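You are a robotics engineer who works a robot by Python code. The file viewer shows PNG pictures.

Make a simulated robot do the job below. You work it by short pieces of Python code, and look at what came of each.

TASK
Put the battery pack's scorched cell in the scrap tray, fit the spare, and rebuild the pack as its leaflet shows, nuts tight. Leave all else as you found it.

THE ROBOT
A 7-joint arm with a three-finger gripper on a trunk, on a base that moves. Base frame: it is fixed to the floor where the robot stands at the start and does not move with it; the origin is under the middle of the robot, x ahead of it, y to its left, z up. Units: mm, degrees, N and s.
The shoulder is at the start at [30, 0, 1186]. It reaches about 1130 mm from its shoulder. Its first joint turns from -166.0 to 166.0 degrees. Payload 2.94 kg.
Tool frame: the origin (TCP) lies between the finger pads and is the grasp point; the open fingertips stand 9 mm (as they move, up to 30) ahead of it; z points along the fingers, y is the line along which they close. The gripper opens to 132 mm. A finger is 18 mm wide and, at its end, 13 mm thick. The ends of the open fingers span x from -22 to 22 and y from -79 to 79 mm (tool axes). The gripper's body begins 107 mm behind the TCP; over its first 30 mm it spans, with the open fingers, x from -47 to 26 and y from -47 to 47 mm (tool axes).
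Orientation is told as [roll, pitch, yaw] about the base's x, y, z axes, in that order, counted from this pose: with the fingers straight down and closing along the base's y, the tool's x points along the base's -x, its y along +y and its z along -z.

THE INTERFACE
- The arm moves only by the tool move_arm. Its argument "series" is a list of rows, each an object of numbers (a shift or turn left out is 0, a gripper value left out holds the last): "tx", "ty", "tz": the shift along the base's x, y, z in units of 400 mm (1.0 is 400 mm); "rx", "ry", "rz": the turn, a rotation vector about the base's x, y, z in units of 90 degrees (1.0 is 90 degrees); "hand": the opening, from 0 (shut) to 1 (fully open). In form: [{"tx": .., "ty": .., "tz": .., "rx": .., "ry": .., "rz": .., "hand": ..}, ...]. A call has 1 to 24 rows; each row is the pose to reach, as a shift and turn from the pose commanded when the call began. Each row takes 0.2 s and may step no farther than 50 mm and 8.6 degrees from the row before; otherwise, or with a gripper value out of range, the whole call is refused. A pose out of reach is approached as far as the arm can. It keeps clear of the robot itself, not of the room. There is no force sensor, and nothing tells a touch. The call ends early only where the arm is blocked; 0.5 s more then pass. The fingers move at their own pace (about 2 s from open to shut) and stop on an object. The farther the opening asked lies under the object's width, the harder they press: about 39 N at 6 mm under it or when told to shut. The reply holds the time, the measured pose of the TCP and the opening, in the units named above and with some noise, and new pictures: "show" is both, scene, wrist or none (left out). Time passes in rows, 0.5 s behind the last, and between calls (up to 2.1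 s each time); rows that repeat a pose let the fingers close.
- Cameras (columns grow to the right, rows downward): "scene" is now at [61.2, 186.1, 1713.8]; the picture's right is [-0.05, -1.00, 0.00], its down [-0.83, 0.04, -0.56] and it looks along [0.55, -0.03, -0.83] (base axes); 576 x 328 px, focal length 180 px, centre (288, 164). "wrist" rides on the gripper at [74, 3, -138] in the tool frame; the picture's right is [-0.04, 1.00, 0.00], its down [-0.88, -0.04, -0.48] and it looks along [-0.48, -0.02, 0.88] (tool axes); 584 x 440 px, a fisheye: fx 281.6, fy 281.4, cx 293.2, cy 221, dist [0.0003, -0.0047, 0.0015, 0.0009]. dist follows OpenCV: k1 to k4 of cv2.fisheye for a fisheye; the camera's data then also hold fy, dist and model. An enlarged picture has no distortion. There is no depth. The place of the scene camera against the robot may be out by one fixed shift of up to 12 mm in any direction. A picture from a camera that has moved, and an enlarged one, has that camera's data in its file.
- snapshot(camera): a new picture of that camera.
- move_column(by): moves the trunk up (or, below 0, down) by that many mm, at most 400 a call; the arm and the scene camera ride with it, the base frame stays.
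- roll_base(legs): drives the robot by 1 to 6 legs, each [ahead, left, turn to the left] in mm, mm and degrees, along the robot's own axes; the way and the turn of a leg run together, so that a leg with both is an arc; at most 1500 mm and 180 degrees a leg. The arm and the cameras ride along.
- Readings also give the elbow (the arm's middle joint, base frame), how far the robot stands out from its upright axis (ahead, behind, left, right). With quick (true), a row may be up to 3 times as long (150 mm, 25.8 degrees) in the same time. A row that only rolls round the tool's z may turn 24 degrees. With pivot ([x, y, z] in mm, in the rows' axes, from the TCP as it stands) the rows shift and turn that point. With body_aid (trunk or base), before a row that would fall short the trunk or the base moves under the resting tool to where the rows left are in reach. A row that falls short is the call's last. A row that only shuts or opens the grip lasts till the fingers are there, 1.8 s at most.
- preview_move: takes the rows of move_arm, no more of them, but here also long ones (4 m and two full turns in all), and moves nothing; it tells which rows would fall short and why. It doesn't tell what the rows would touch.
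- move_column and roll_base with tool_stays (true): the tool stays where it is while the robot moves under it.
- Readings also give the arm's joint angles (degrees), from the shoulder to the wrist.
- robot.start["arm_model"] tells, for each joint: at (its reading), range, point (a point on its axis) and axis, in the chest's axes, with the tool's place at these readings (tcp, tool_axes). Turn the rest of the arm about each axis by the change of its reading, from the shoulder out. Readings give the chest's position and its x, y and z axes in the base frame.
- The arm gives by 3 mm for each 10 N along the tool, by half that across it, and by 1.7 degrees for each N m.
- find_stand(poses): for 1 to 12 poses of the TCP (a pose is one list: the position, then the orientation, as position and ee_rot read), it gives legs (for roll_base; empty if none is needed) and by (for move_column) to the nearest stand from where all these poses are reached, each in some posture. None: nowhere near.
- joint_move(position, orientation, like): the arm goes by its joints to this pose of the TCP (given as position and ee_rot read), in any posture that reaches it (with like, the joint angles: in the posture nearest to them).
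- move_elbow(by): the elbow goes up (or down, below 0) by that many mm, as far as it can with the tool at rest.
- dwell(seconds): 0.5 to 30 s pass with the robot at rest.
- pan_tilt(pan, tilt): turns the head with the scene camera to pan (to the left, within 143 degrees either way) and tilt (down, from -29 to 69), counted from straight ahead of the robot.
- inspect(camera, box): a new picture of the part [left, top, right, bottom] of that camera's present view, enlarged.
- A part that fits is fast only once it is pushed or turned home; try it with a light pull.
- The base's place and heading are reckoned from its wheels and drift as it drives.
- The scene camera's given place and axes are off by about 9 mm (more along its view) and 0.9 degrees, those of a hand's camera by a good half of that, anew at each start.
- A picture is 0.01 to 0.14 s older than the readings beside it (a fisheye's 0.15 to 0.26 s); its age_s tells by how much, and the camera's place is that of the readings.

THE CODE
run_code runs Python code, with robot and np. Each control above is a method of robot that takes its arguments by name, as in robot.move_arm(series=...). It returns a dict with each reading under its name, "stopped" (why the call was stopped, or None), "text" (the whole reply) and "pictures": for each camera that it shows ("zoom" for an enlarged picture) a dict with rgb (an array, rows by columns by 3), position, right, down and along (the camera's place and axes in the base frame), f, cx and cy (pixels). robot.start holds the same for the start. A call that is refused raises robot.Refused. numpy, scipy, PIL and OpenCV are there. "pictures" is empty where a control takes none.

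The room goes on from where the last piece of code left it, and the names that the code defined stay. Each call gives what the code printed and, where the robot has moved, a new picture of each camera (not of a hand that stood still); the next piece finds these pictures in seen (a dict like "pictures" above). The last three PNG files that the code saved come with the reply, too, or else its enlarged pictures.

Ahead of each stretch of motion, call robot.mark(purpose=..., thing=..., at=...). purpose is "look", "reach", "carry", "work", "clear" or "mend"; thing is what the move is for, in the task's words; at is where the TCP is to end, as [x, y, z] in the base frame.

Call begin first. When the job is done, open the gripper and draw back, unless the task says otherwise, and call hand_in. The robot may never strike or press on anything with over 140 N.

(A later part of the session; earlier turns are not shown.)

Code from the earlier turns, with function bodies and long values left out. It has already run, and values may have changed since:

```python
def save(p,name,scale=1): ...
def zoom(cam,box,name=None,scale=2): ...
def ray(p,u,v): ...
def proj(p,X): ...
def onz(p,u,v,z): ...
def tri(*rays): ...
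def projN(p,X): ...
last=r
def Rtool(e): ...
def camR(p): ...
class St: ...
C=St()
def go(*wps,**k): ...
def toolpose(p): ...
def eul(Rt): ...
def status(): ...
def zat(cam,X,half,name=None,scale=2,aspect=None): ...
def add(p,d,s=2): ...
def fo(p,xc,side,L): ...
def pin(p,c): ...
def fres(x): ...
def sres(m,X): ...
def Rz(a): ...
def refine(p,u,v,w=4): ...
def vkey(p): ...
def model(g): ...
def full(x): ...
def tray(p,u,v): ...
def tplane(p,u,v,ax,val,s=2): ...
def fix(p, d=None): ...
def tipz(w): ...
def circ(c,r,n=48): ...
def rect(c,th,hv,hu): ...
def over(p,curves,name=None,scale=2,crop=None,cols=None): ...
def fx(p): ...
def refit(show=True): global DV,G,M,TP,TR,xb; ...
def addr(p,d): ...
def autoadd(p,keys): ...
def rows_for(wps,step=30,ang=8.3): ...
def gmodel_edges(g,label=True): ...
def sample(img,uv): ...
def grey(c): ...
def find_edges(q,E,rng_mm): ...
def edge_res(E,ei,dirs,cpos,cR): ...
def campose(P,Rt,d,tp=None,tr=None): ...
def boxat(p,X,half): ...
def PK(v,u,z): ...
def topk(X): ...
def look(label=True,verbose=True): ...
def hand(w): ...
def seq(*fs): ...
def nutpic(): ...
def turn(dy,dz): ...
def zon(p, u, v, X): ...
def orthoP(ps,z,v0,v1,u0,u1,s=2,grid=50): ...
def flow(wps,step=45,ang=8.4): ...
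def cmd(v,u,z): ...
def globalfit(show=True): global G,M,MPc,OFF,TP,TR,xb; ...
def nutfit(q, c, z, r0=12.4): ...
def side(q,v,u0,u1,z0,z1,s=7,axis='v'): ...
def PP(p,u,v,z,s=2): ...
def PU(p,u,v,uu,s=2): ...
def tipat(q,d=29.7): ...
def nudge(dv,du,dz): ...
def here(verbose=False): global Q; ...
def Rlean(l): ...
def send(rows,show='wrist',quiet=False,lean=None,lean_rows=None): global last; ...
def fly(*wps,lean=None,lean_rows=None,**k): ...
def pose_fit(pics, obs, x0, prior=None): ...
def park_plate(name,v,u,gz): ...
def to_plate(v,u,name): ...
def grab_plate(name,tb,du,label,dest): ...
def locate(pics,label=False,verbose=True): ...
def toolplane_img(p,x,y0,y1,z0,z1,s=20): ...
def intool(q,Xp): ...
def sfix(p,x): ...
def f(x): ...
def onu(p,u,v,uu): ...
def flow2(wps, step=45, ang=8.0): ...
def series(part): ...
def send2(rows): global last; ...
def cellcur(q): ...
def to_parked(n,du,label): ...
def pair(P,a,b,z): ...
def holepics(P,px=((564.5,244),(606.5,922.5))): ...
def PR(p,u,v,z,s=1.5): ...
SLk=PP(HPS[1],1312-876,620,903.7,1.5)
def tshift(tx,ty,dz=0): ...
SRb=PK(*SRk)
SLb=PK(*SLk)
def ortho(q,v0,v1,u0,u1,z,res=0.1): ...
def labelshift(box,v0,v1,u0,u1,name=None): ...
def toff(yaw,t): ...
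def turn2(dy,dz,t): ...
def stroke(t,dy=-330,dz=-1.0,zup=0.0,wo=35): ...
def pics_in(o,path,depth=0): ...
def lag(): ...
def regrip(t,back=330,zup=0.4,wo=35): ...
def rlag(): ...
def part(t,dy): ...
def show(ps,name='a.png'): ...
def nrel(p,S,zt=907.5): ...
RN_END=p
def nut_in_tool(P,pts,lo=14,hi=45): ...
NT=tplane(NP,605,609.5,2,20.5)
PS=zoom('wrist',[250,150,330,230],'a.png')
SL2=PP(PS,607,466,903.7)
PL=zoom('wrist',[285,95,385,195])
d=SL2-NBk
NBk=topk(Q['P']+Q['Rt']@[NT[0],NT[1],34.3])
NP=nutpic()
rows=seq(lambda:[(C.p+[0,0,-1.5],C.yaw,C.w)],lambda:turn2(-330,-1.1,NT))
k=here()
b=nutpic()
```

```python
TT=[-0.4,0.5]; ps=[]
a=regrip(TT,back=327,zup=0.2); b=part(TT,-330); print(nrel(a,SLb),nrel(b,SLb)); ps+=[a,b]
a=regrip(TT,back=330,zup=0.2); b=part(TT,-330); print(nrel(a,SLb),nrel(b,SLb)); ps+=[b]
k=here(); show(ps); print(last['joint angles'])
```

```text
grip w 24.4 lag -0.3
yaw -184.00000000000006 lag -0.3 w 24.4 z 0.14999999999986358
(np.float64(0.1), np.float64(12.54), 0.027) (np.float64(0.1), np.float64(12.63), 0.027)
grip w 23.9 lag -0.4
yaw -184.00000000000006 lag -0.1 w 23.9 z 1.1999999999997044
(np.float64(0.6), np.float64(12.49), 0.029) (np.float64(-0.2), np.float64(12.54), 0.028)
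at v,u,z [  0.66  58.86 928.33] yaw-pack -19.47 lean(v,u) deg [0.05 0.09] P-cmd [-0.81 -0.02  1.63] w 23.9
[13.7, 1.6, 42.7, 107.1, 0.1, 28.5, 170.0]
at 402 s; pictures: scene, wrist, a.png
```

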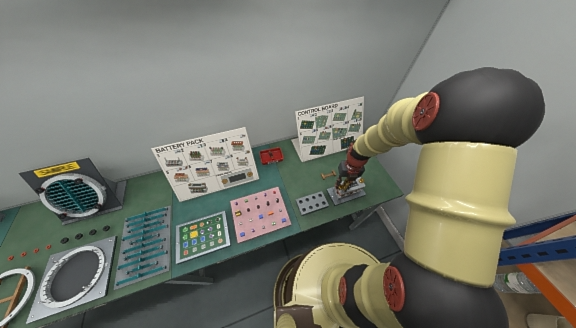

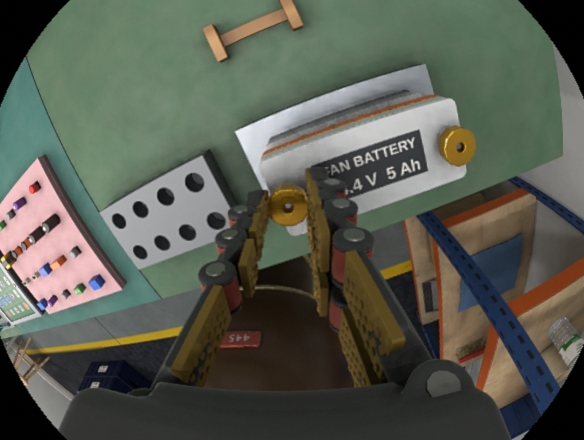

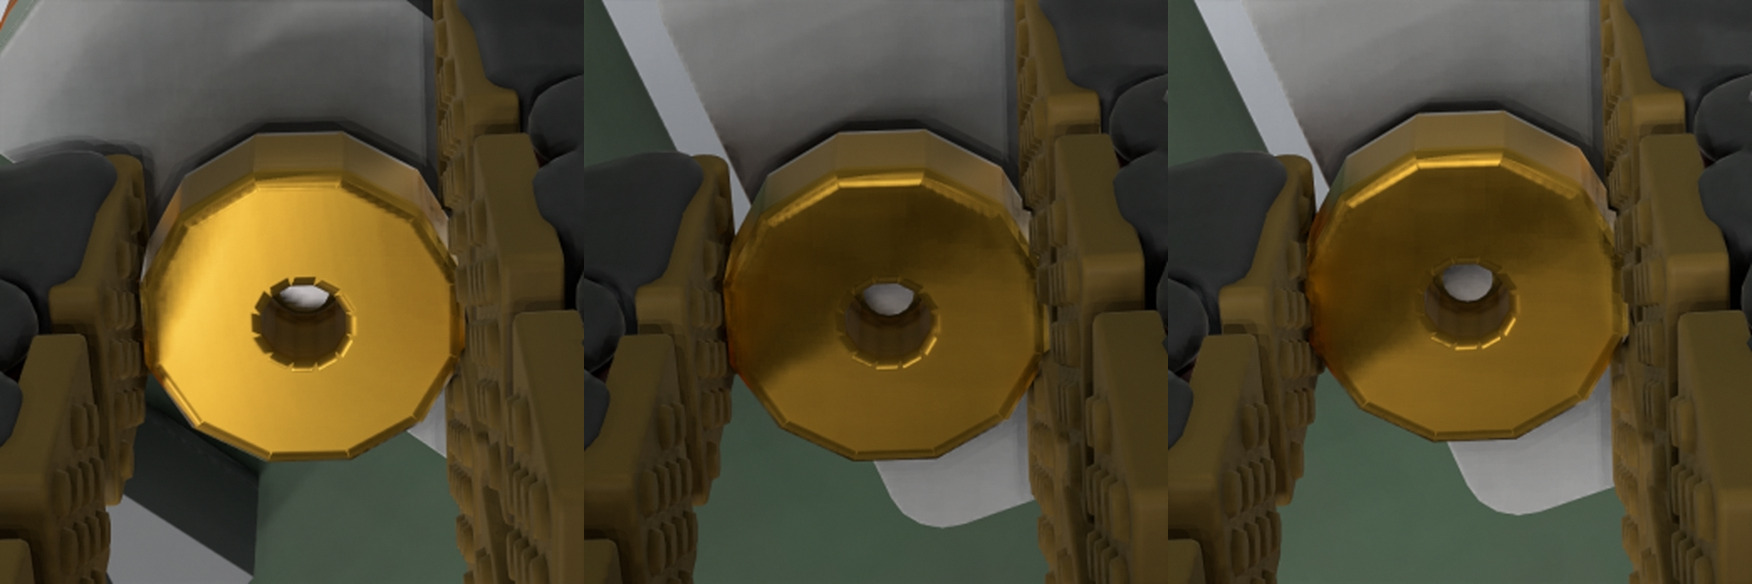

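```python
ps=[]
a=regrip(TT,back=330,zup=0.2); b=part(TT,-330); r1=nrel(b,SLb); print(nrel(a,SLb),r1); ps+=[b]
if abs(r1[0])<2.5 and rlag()<0.25:
    a=regrip(TT,back=330,zup=0.3); r0=nrel(a,SLb)[0]; print(r0)
    for dy in (-130,-50,-50,-50,-50):
        p=part(TT,dy); ps.append(p); rr=nrel(p,SLb); print('   nut vs hand',rr,'abs',(C.yaw+rr[0])%30)
        if rlag()>0.25 or abs(rr[0]-r0)>2.5: break
show([ps[0]]+ps[-2:])
```

```text
grip w 24.0 lag 0.0
yaw -184.00000000000006 lag -0.2 w 24.0 z 0.4499999999995907
(np.float64(0.9), np.float64(12.49), 0.025) (np.float64(0.1), np.float64(12.51), 0.027)
grip w 24.7 lag -0.1
0.2
yaw 16.0 lag -0.2 w 24.7 z 0.7636363636360102
   nut vs hand (np.float64(0.1), np.float64(12.44), 0.02) abs 16.1
yaw -34.0 lag 0.3 w 23.9 z -1.0772727272731117
   nut vs hand (np.float64(-5.0), np.float64(12.48), 0.022) abs 21.0
at 421 s; pictures: scene, wrist, a.png
```

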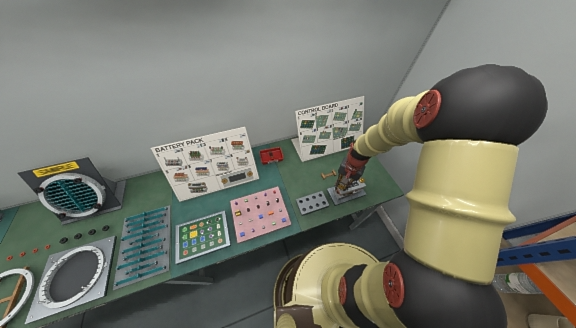

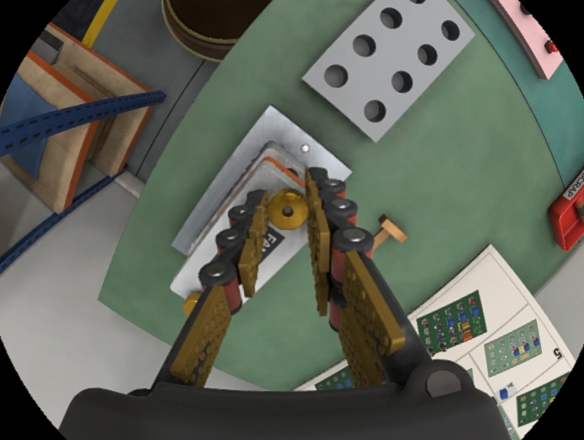

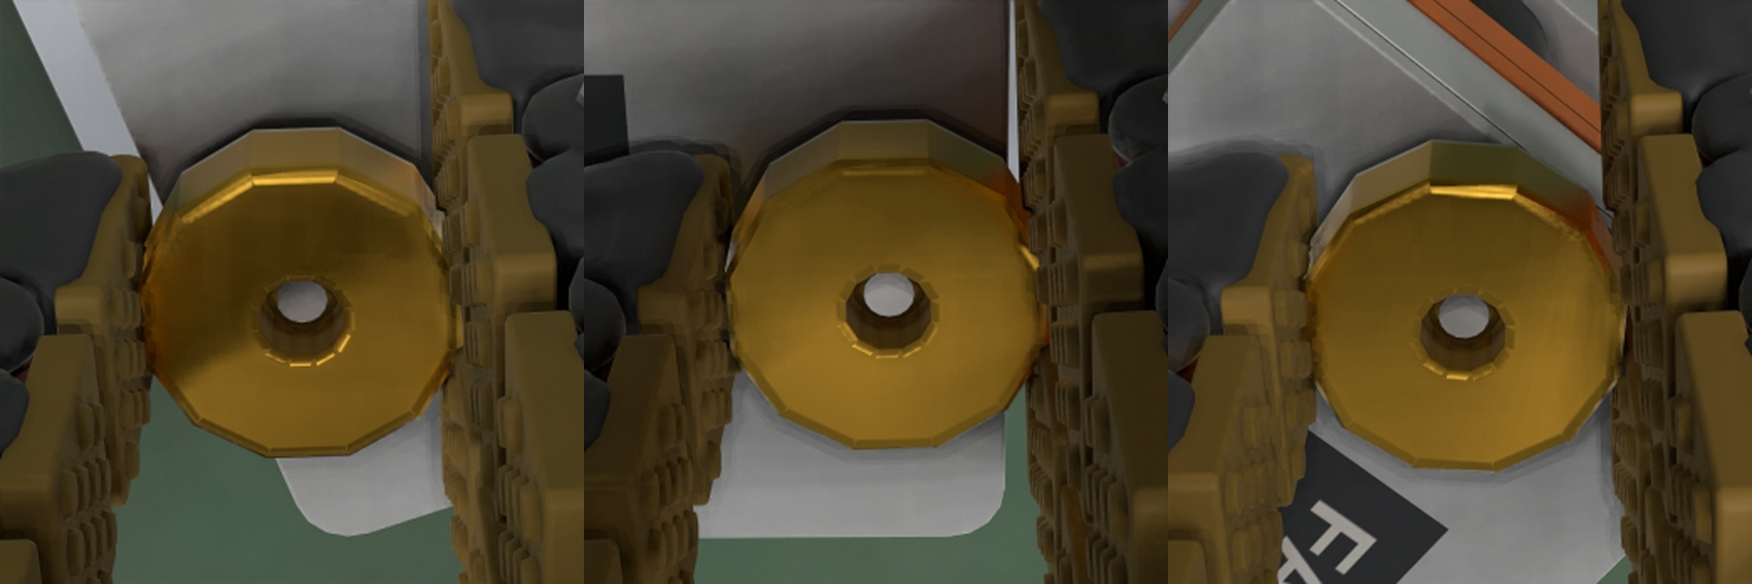

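```python
send([(p_,y_,0) for p_,y_,w_ in turn2(-30,0,[-1.2,0.5])],quiet=True); p=nutpic(); rr=nrel(p,SLb); print(C.yaw,rlag(),last['width'],rr,'abs',(C.yaw+rr[0])%30); show([ps[-1],p])
```

```text
-64.0 0.1 23.9 (np.float64(8.5), np.float64(12.61), 0.021) abs 4.5
at 422 s; pictures: scene, wrist, a.png
```

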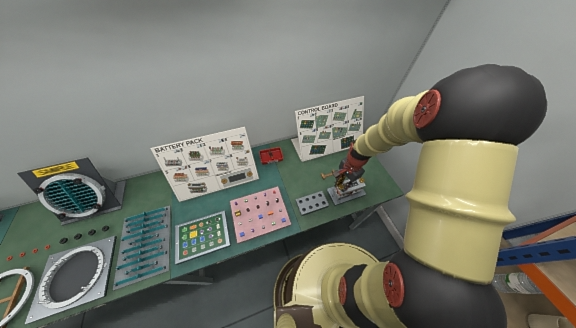

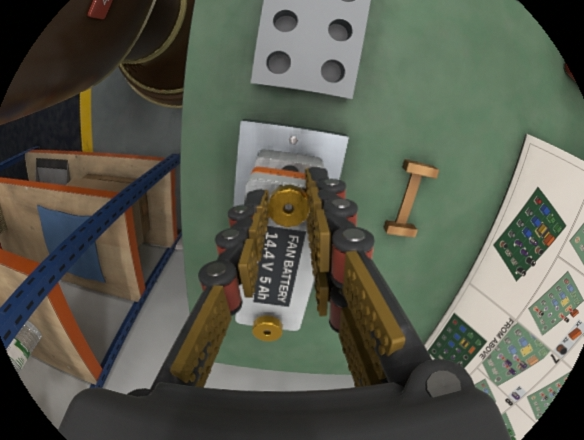

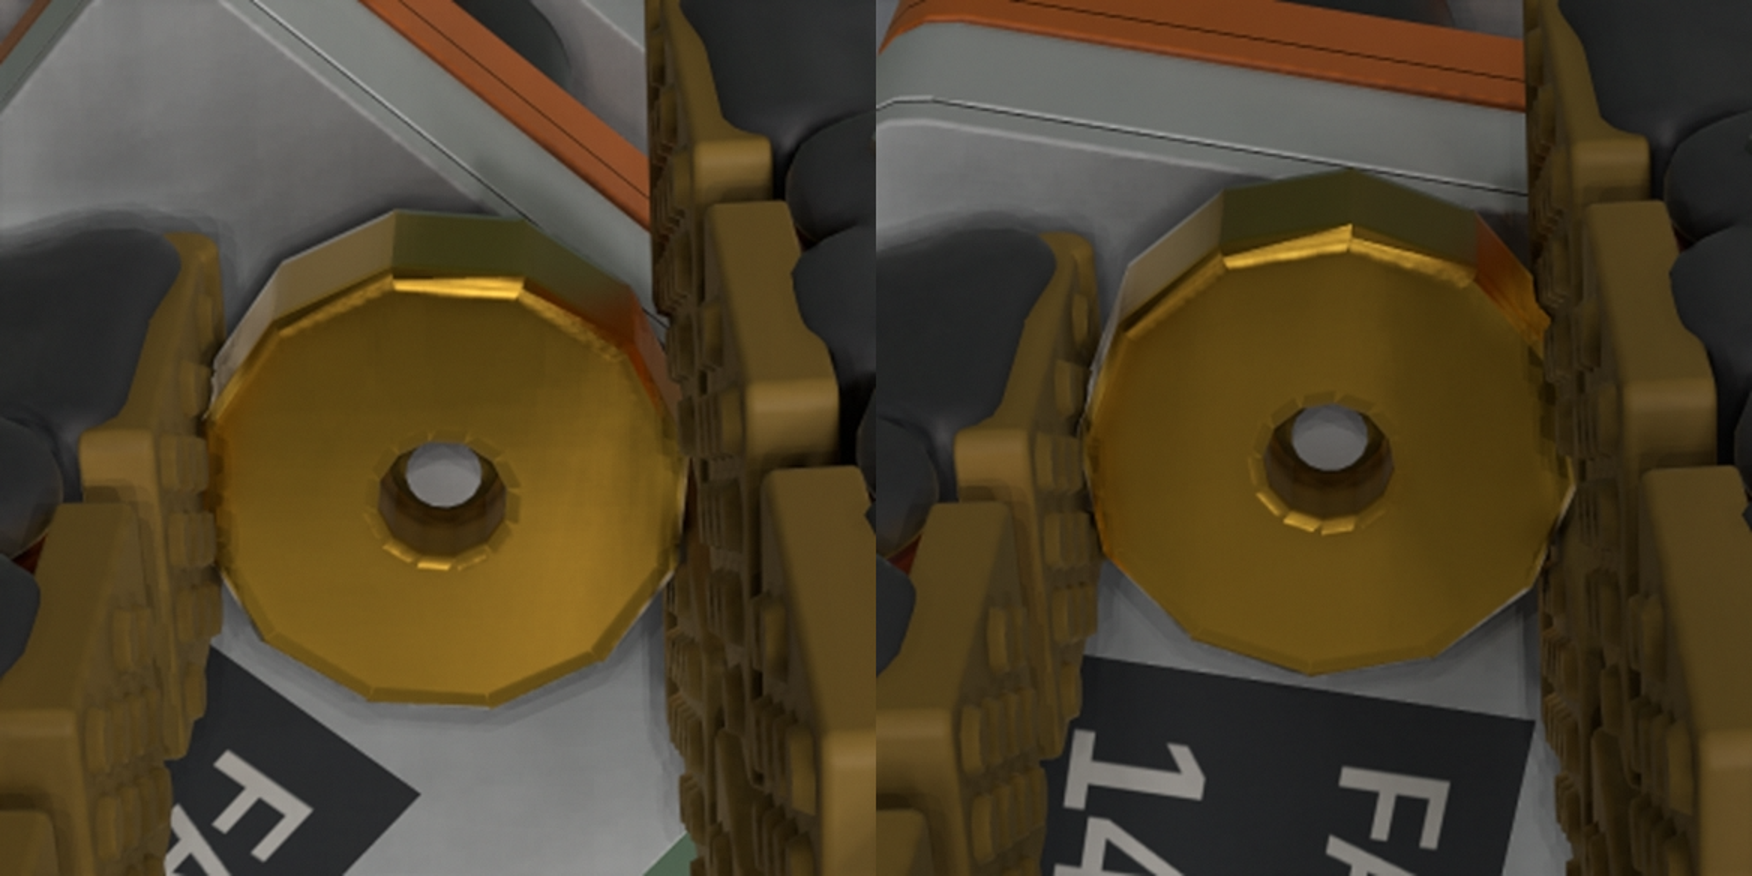

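```python
prev=4.5; ps=[p]
for i in range(3):
    send(turn2(-28,0,[-0.8,0.5]),quiet=True); p=nutpic(); rr=nrel(p,SLb); ab=(C.yaw+rr[0])%30; adv=(prev-ab+2)%30-2; prev=ab; ps.append(p)
    print(C.yaw,'lag',rlag(),last['width'],rr,'abs',round(ab,1),'advance',round(adv,1))
    if adv<1.5: break
show(ps[-3:])
```

```text
-92.0 lag 0.4 23.9 (np.float64(4.5), np.float64(12.47), 0.02) abs 2.5 advance 2.0
-120.0 lag -0.1 23.9 (np.float64(5.4), np.float64(12.49), 0.024) abs 5.4 advance 27.1
-148.0 lag -0.4 24.2 (np.float64(2.8), np.float64(12.62), 0.026) abs 4.8 advance 0.6
at 426 s; pictures: scene, wrist, a.png
```

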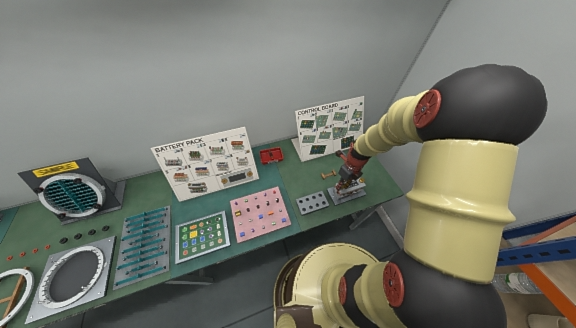

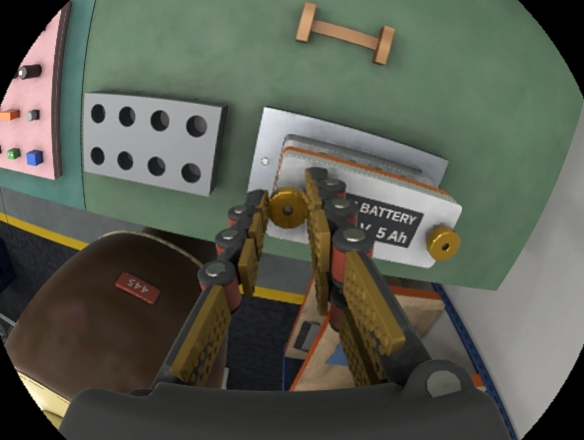

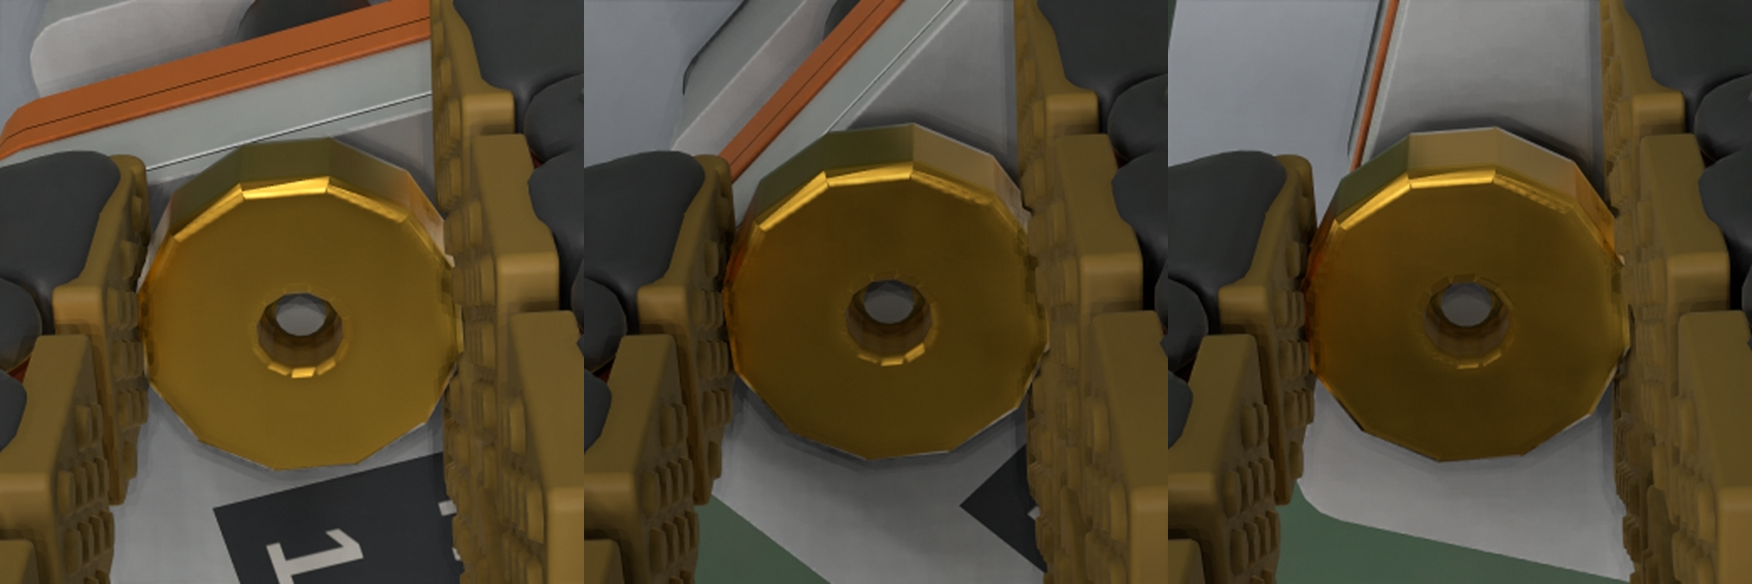

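```python
send(turn2(-14,0,[-0.8,0.5]),quiet=True); p=nutpic(); rr=nrel(p,SLb); print(C.yaw,'lag',rlag(),last['width'],rr,'abs',round((C.yaw+rr[0])%30,1)); show([ps[-1],p])
```

```text
-162.0 lag 0.0 24.1 (np.float64(-13.5), np.float64(12.62), 0.029) abs 4.5
at 426 s; pictures: scene, wrist, a.png
```

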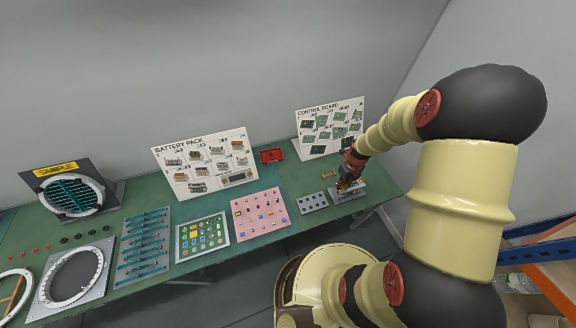

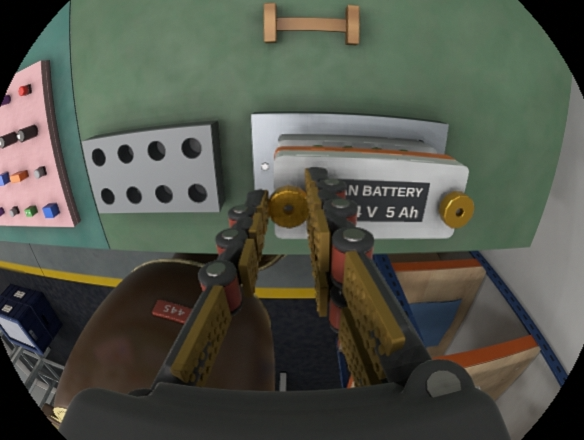

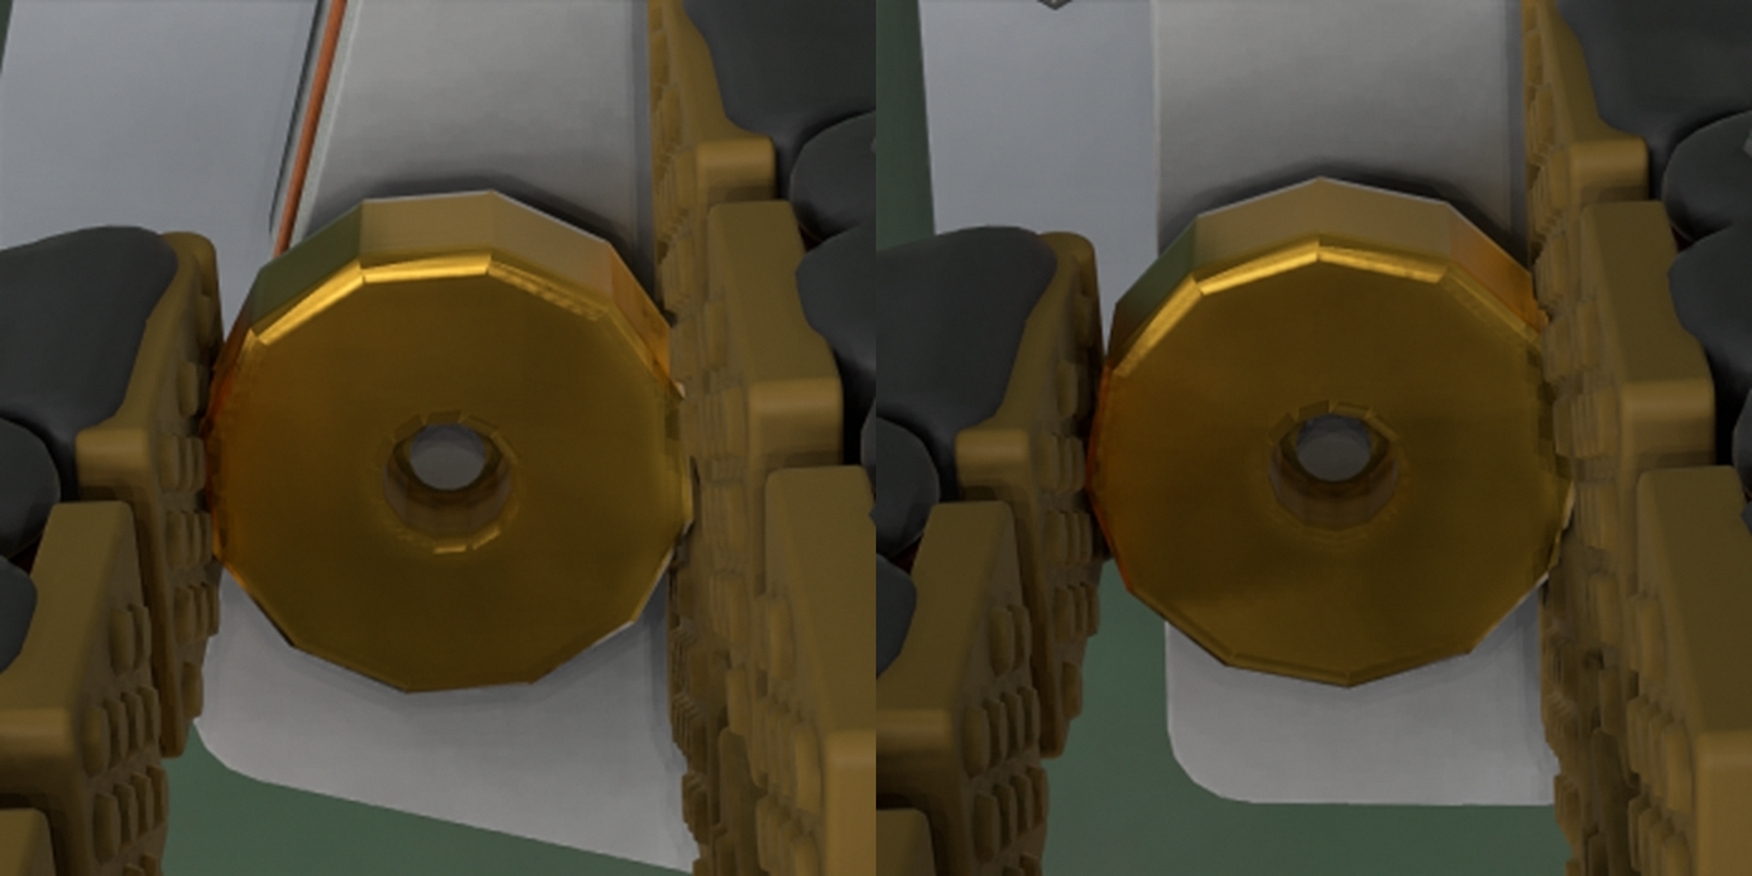

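```python
robot.mark(purpose='clear',thing='left nut',at=list(C.p+[0,0,20]))
send(hand(36),quiet=True); p=nutpic(); rr=nrel(p,SLb); print('left abs after release',(C.yaw+rr[0])%30); LN_END=p
robot.mark(purpose='reach',thing='right nut',at=[SRb[0],SRb[1],927])
R0=np.array([727.58,-40.87,0])+toff(-190,[-0.68,0.78])-toff(-102.8,[-0.4,0.5])
fly((np.r_[C.p[:2],945],None,None,11),((C.p*[1,1,0]+R0)/2+[0,0,952],-130,None,30),(R0+[0,0,948],-102.8,None,25),(R0+[0,0,926.2],None,None,8))
a=nutpic(); rr=nrel(a,SRb); print(rr,(C.yaw+rr[0])%30); show([p,a])
```

```text
left abs after release 4.699999999999989
Traceback (most recent call last):
  File "code49", line 24, in fly
    def fly(*wps,lean=None,lean_rows=None,**k): return send(flow(wps,**k),lean=lean,lean_rows=lean_rows)
                                                       ~~~~^^^^^^^^^^^^^^^^^^^^^^^^^^^^^^^^^^^^^^^^^^^^^
  File "code49", line 22, in send
    if not quiet: status()
                  ~~~~~~^^
  File "code12", line 39, in status
    print('t',r['time_s'],'cmd',C.p,round(C.yaw,2),round(C.w,1),'| cam-tool',P,eul(Rt),'| read',r['position'],r['ee_rot'],'w',r['width'],'j',r['joint angles'],'chest z',r['chest position'][2])
                                                                               ~~~^^^^
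  File "code12", line 36, in eul
    def eul(Rt): return Rot.from_matrix(Rt@R0.T).as_euler('xyz',degrees=True)
                        ~~~~~~~~~~~~~~~^^^^^^^^^
ValueError: Expected `matrix` to have shape (3, 3) or (N, 3, 3), got (3,)
at 432 s; pictures: scene, wrist, 1040_zoom.png
```

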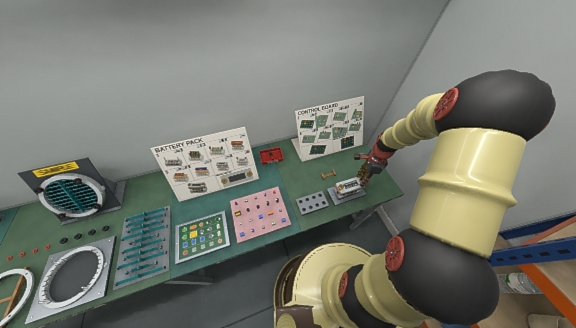

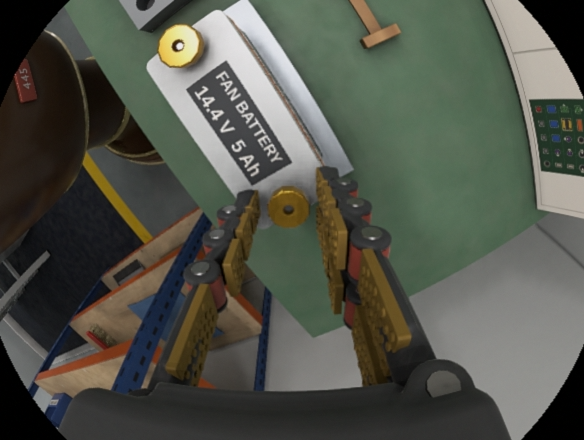

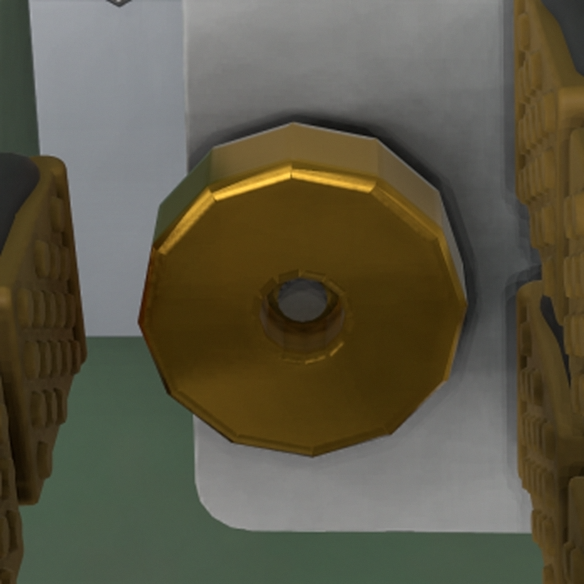

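```python
R0=np.diag([-1.,1.,-1.]); status()
a=nutpic(); rr=nrel(a,SRb); print(rr,(C.yaw+rr[0])%30); show([RN_END,a])
```

```text
t 432.0 cmd [726.38 -41.02 926.2 ] -102.8 36 | cam-tool [727.13 -41.48 926.1 ] [  -0.02   -0.15 -103.03] | read [726.2, -40.6, 927.2] [0.0, -0.1, -103.1] w 36.1 j [25.4, 10.0, 38.1, 99.1, -0.1, 32.5, 77.2] chest z 1182.7
(np.float64(-0.2), np.float64(12.61), 0.026) 17.0
at 432 s; pictures: a.png
```

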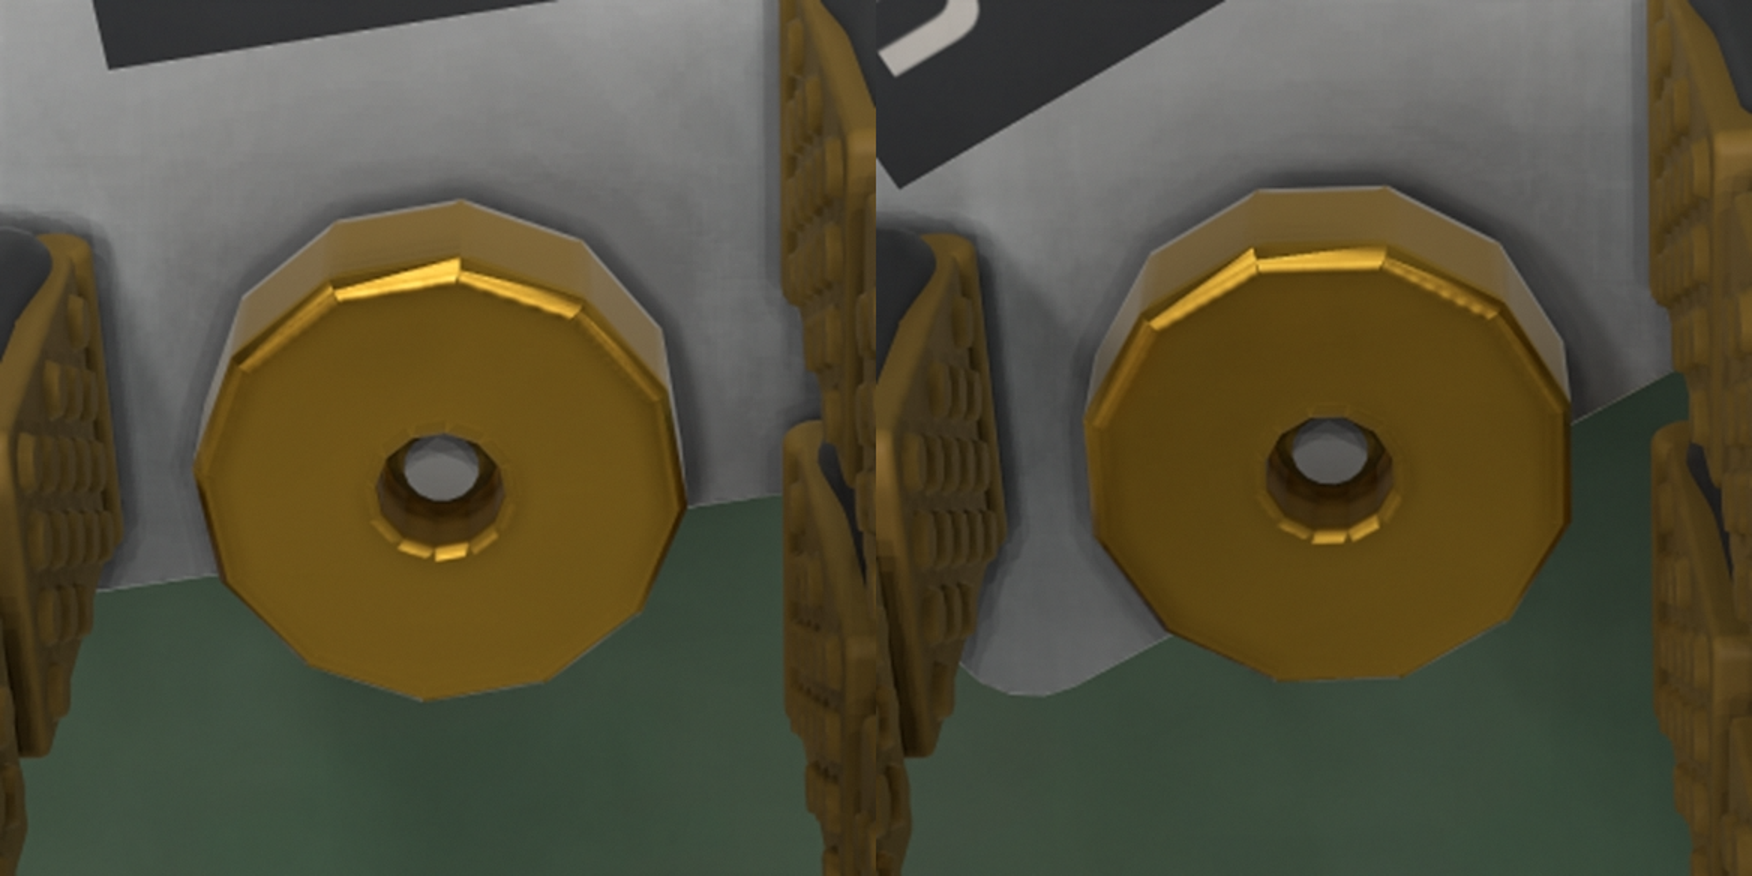

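```python
robot.mark(purpose='work',thing='right nut',at=[SRb[0],SRb[1],927])
send(hand(0),quiet=True); prev=17.0; ps=[]; still=0
for i in range(4):
    send(turn2(-20,0,[-0.8,0.5]),quiet=True); p=nutpic(); rr=nrel(p,SRb); ab=(C.yaw+rr[0])%30; adv=(prev-ab+5)%30-5; prev=ab; ps.append(p)
    print(C.yaw,'lag',rlag(),last['width'],rr,'abs',round(ab,1),'advance',round(adv,1))
    still=still+1 if adv<2.5 else 0
    if still>=2: break
show(ps[-3:])
```

```text
-122.8 lag 0.2 24.0 (np.float64(-10.6), np.float64(12.56), 0.035) abs 16.6 advance 0.4
-142.8 lag 0.8 24.0 (np.float64(-6.1), np.float64(12.63), 0.031) abs 1.1 advance 15.5
-162.8 lag 1.1 24.5 (np.float64(-3.0), np.float64(12.61), 0.029) abs 14.2 advance 16.9
-182.8 lag 0.5 24.0 (np.float64(-13.9), np.float64(12.49), 0.024) abs 13.3 advance 0.9
at 437 s; pictures: scene, wrist, a.png
```

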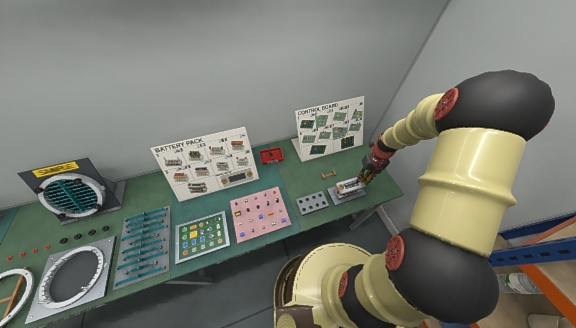

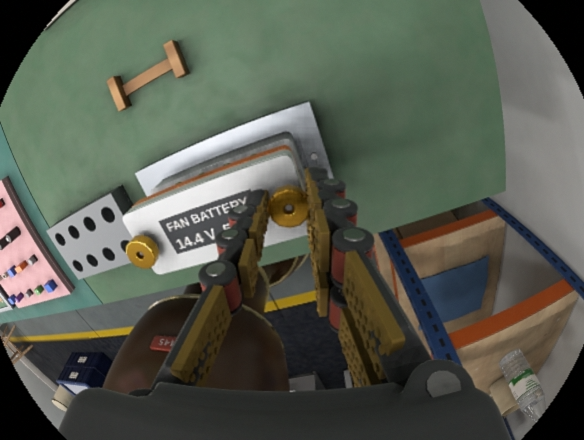

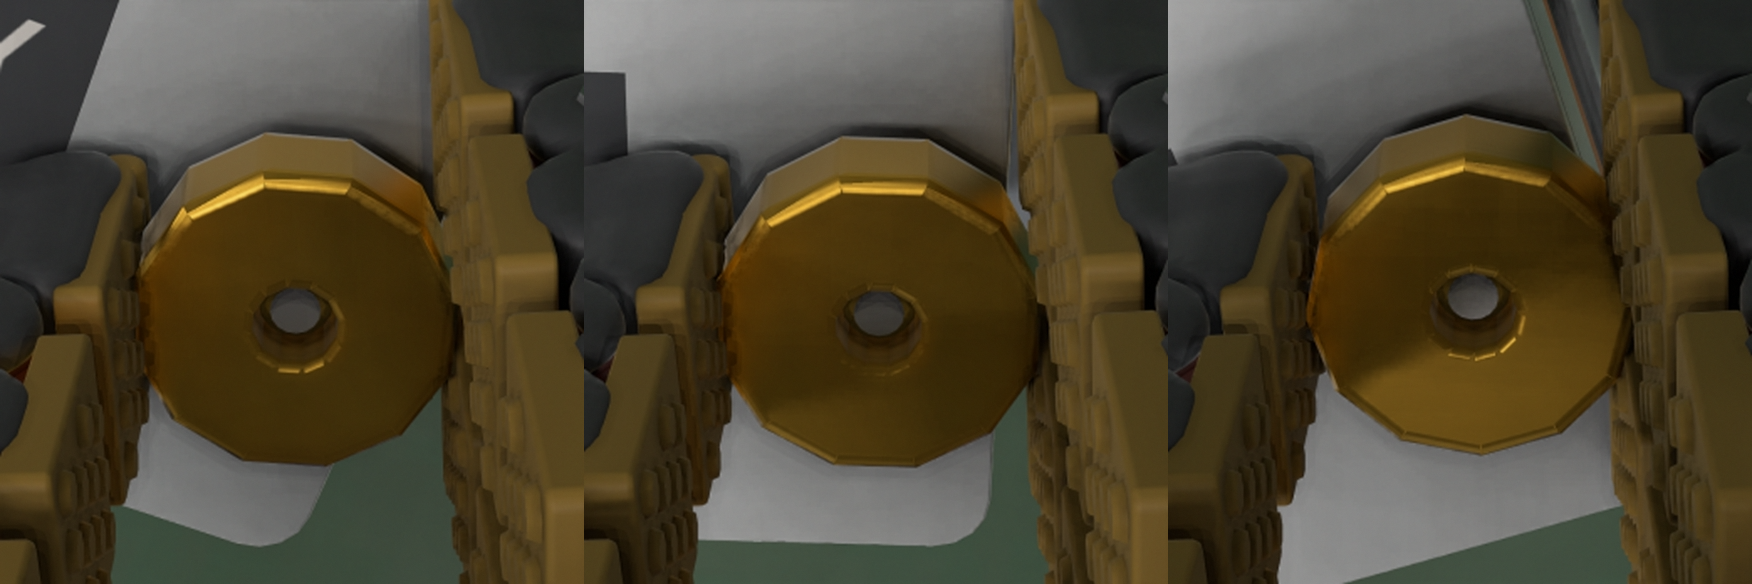

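```python
E=np.array([670.,-20.,1060.])
robot.mark(purpose='clear',thing='right nut',at=list(E))
send(hand(38),quiet=True); p=nutpic(); rr=nrel(p,SRb); print('right abs after release',(C.yaw+rr[0])%30); RN_END2=p
fly((np.r_[C.p[:2],950],None,None,12),(np.r_[C.p[:2]+[-10,3],1000],-175,80,28),(E,-164.4,110,30))
a=zoom('wrist',[150,60,400,240],'a.png')
s1=zat('scene',PK(0,0,860),30,'b.png'); s2=zoom('scene',[230,110,410,230],'c.png')
```

```text
right abs after release 14.899999999999977
t 439.7 cmd [ 670.  -20. 1060.] -164.4 110 | cam-tool [ 670.29  -20.49 1060.77] [  -0.01    0.18 -164.45] | read [670.7, -20.0, 1061.2] [0.0, 0.2, -164.4] w 109.6 j [26.3, -6.6, 31.9, 109.0, 0.3, 45.4, 137.5] chest z 1182.8
at 440 s; pictures: scene, wrist, a.png, b.png, c.png
```

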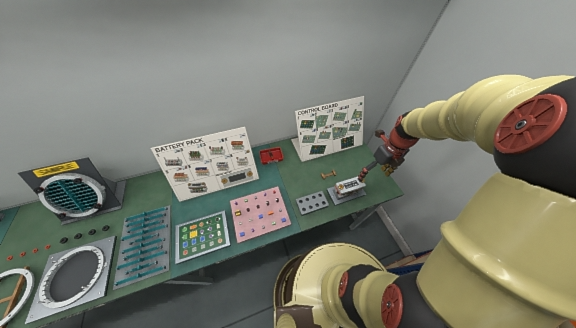

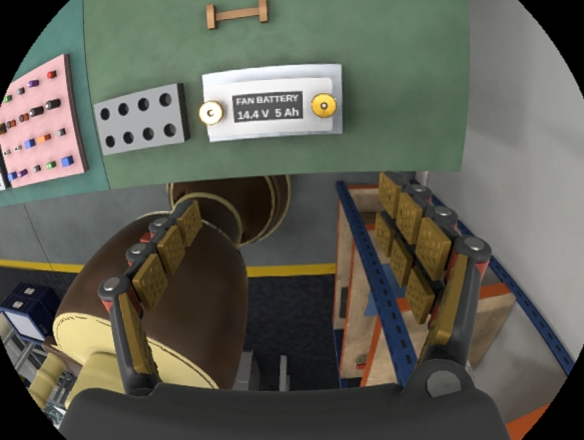

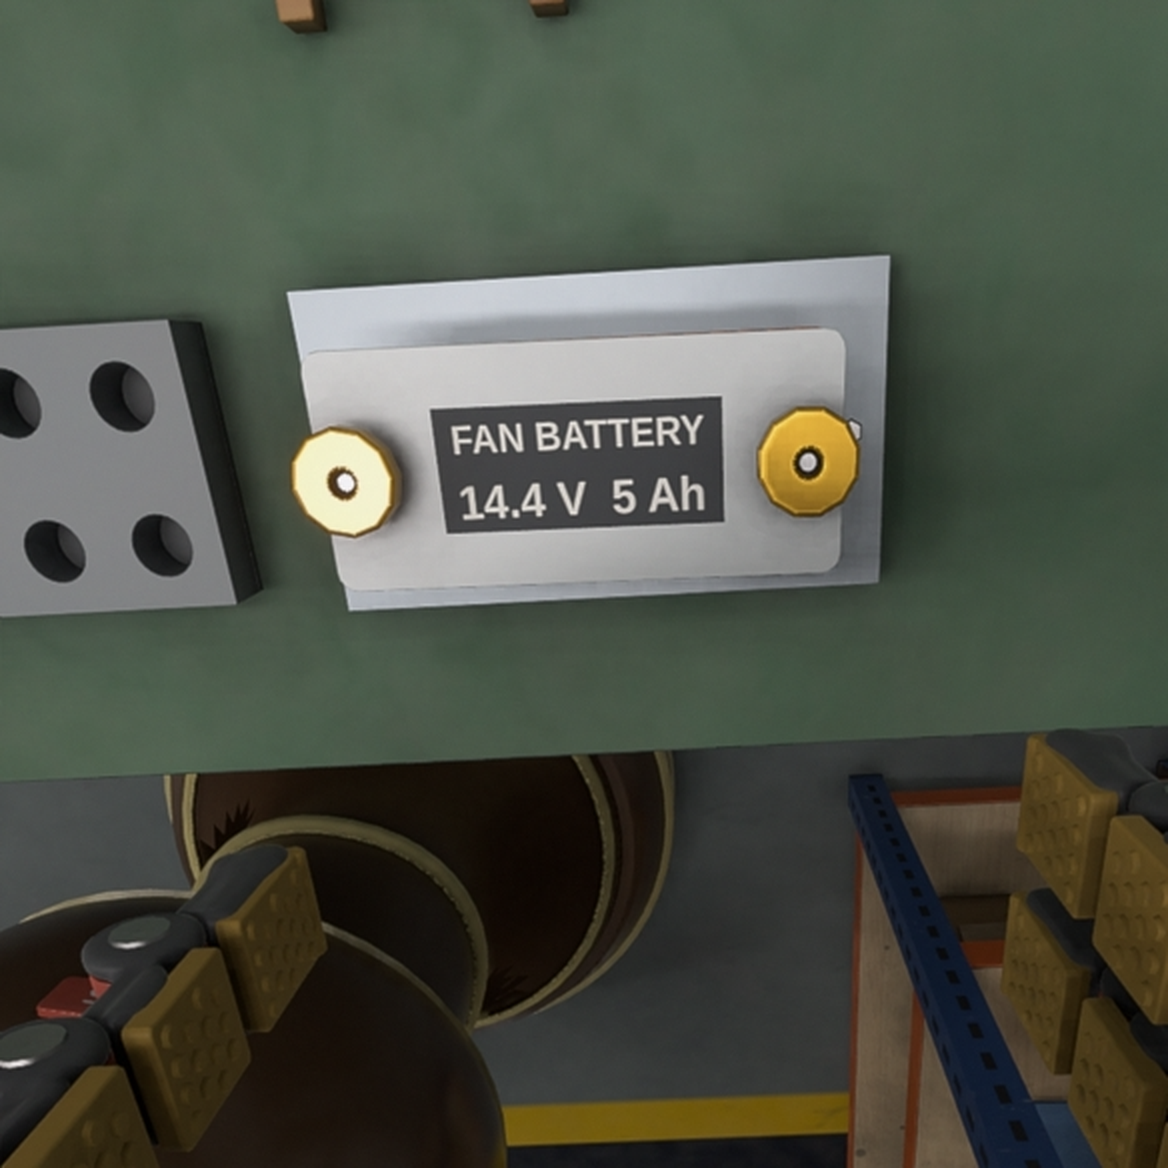

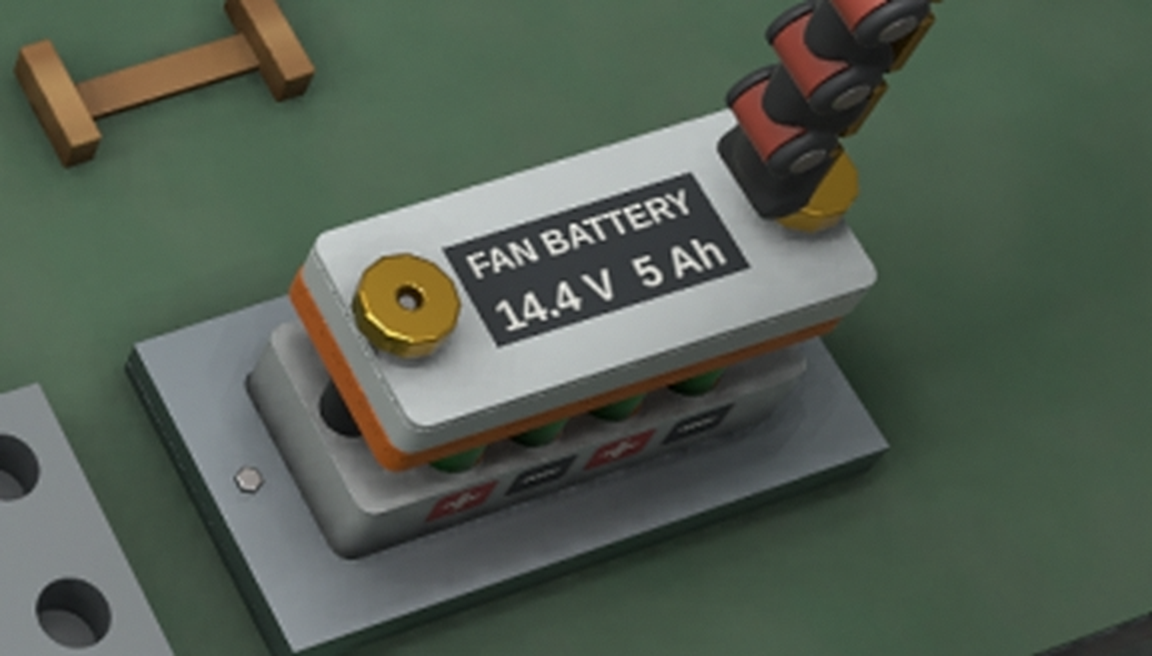

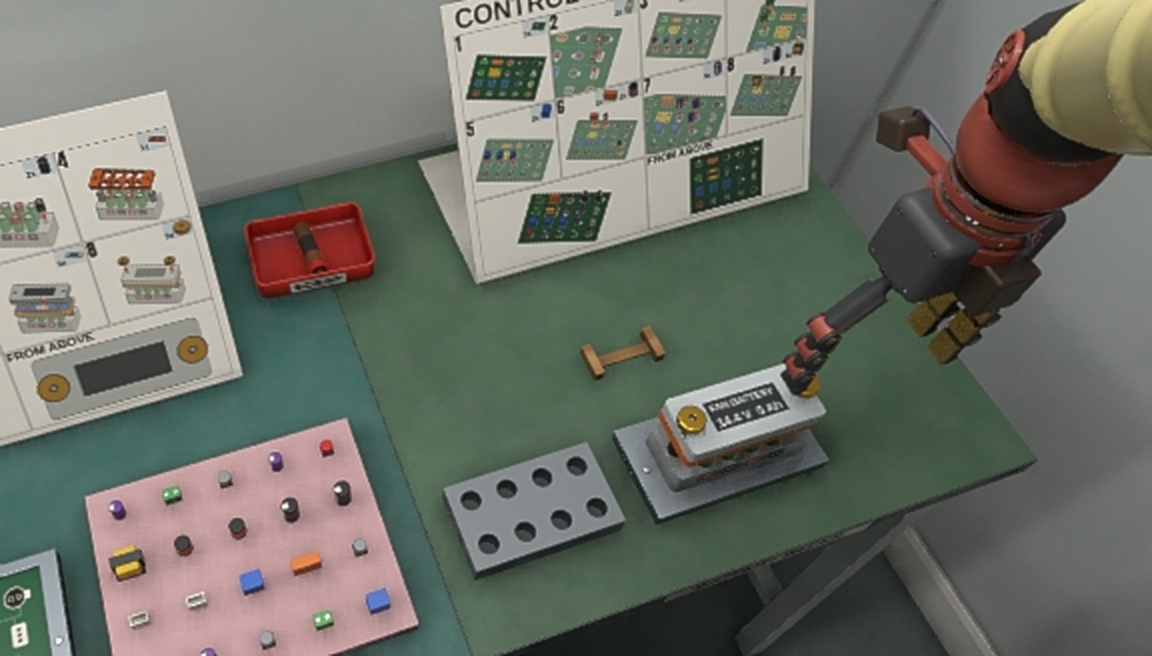

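```python
def tipdepth(p):
    q=fix(p); P=q['P']; c0=onz(q,447/1.5,470/1.5,P[2]-19.3)
    out=[]
    for dz in np.arange(16,23,0.25):
        c,r,a,res=nutfit(q,c0[:2],P[2]-dz); out.append((abs(r-12.5),P[2]-dz))
    return round(min(out)[1],1)
print('nut tops',tipdepth(LN_END),tipdepth(RN_END2))
q=fix(a); 
for z in (906.5,907.5,908.5): print(z,np.linalg.norm(onz(q,344/2,482/2,z)-onz(q,808/2,462/2,z)).round(2))
z1=zat('scene',PK(0,0,860),22,'b.png'); z2=zoom('scene',[254,140,290,170],'c.png')
```

```text
nut tops 906.8 905.9
906.5 115.68
907.5 115.28
908.5 114.87
at 440 s; pictures: b.png, c.png
```

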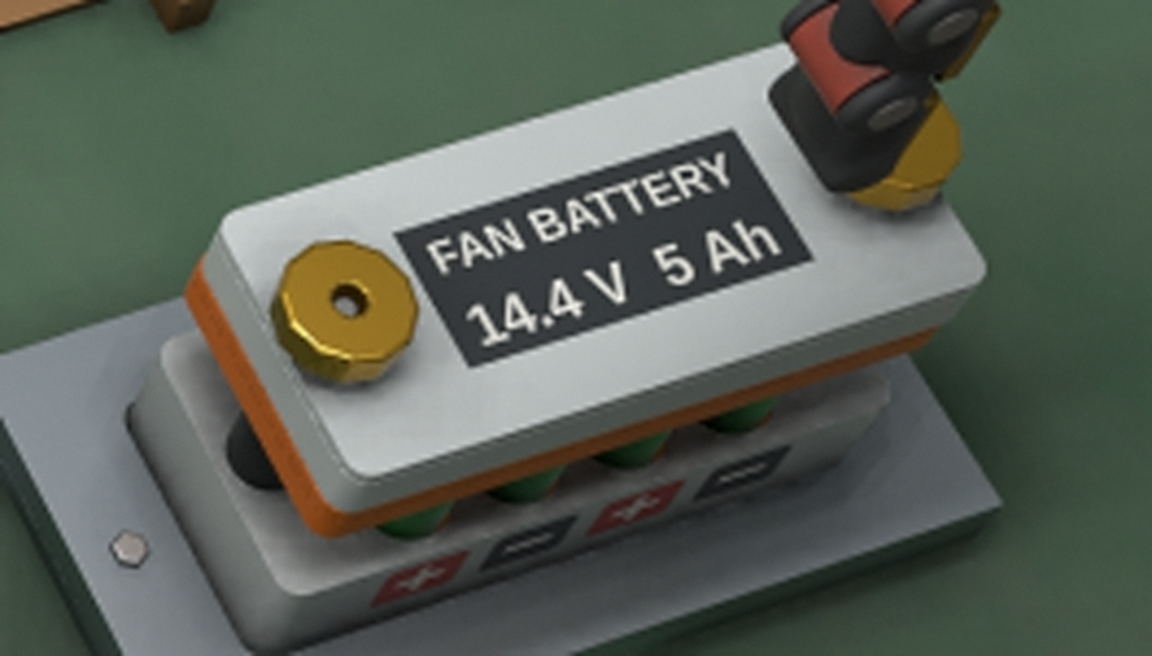

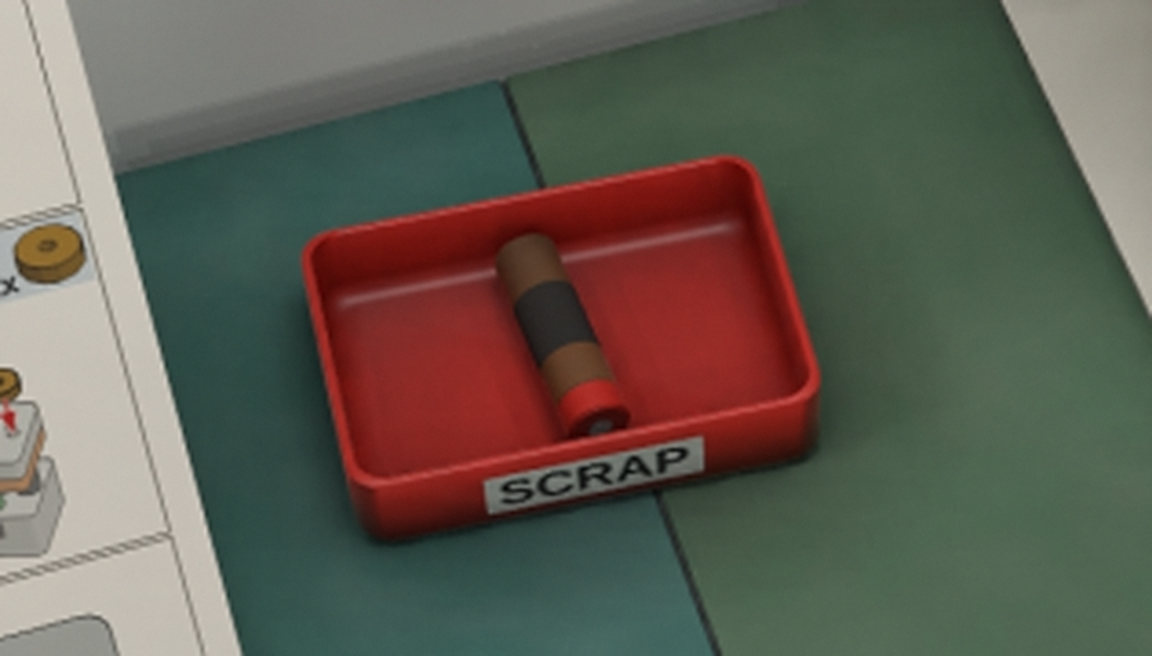

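Request:
hand_in()

```text
Handed in.
```

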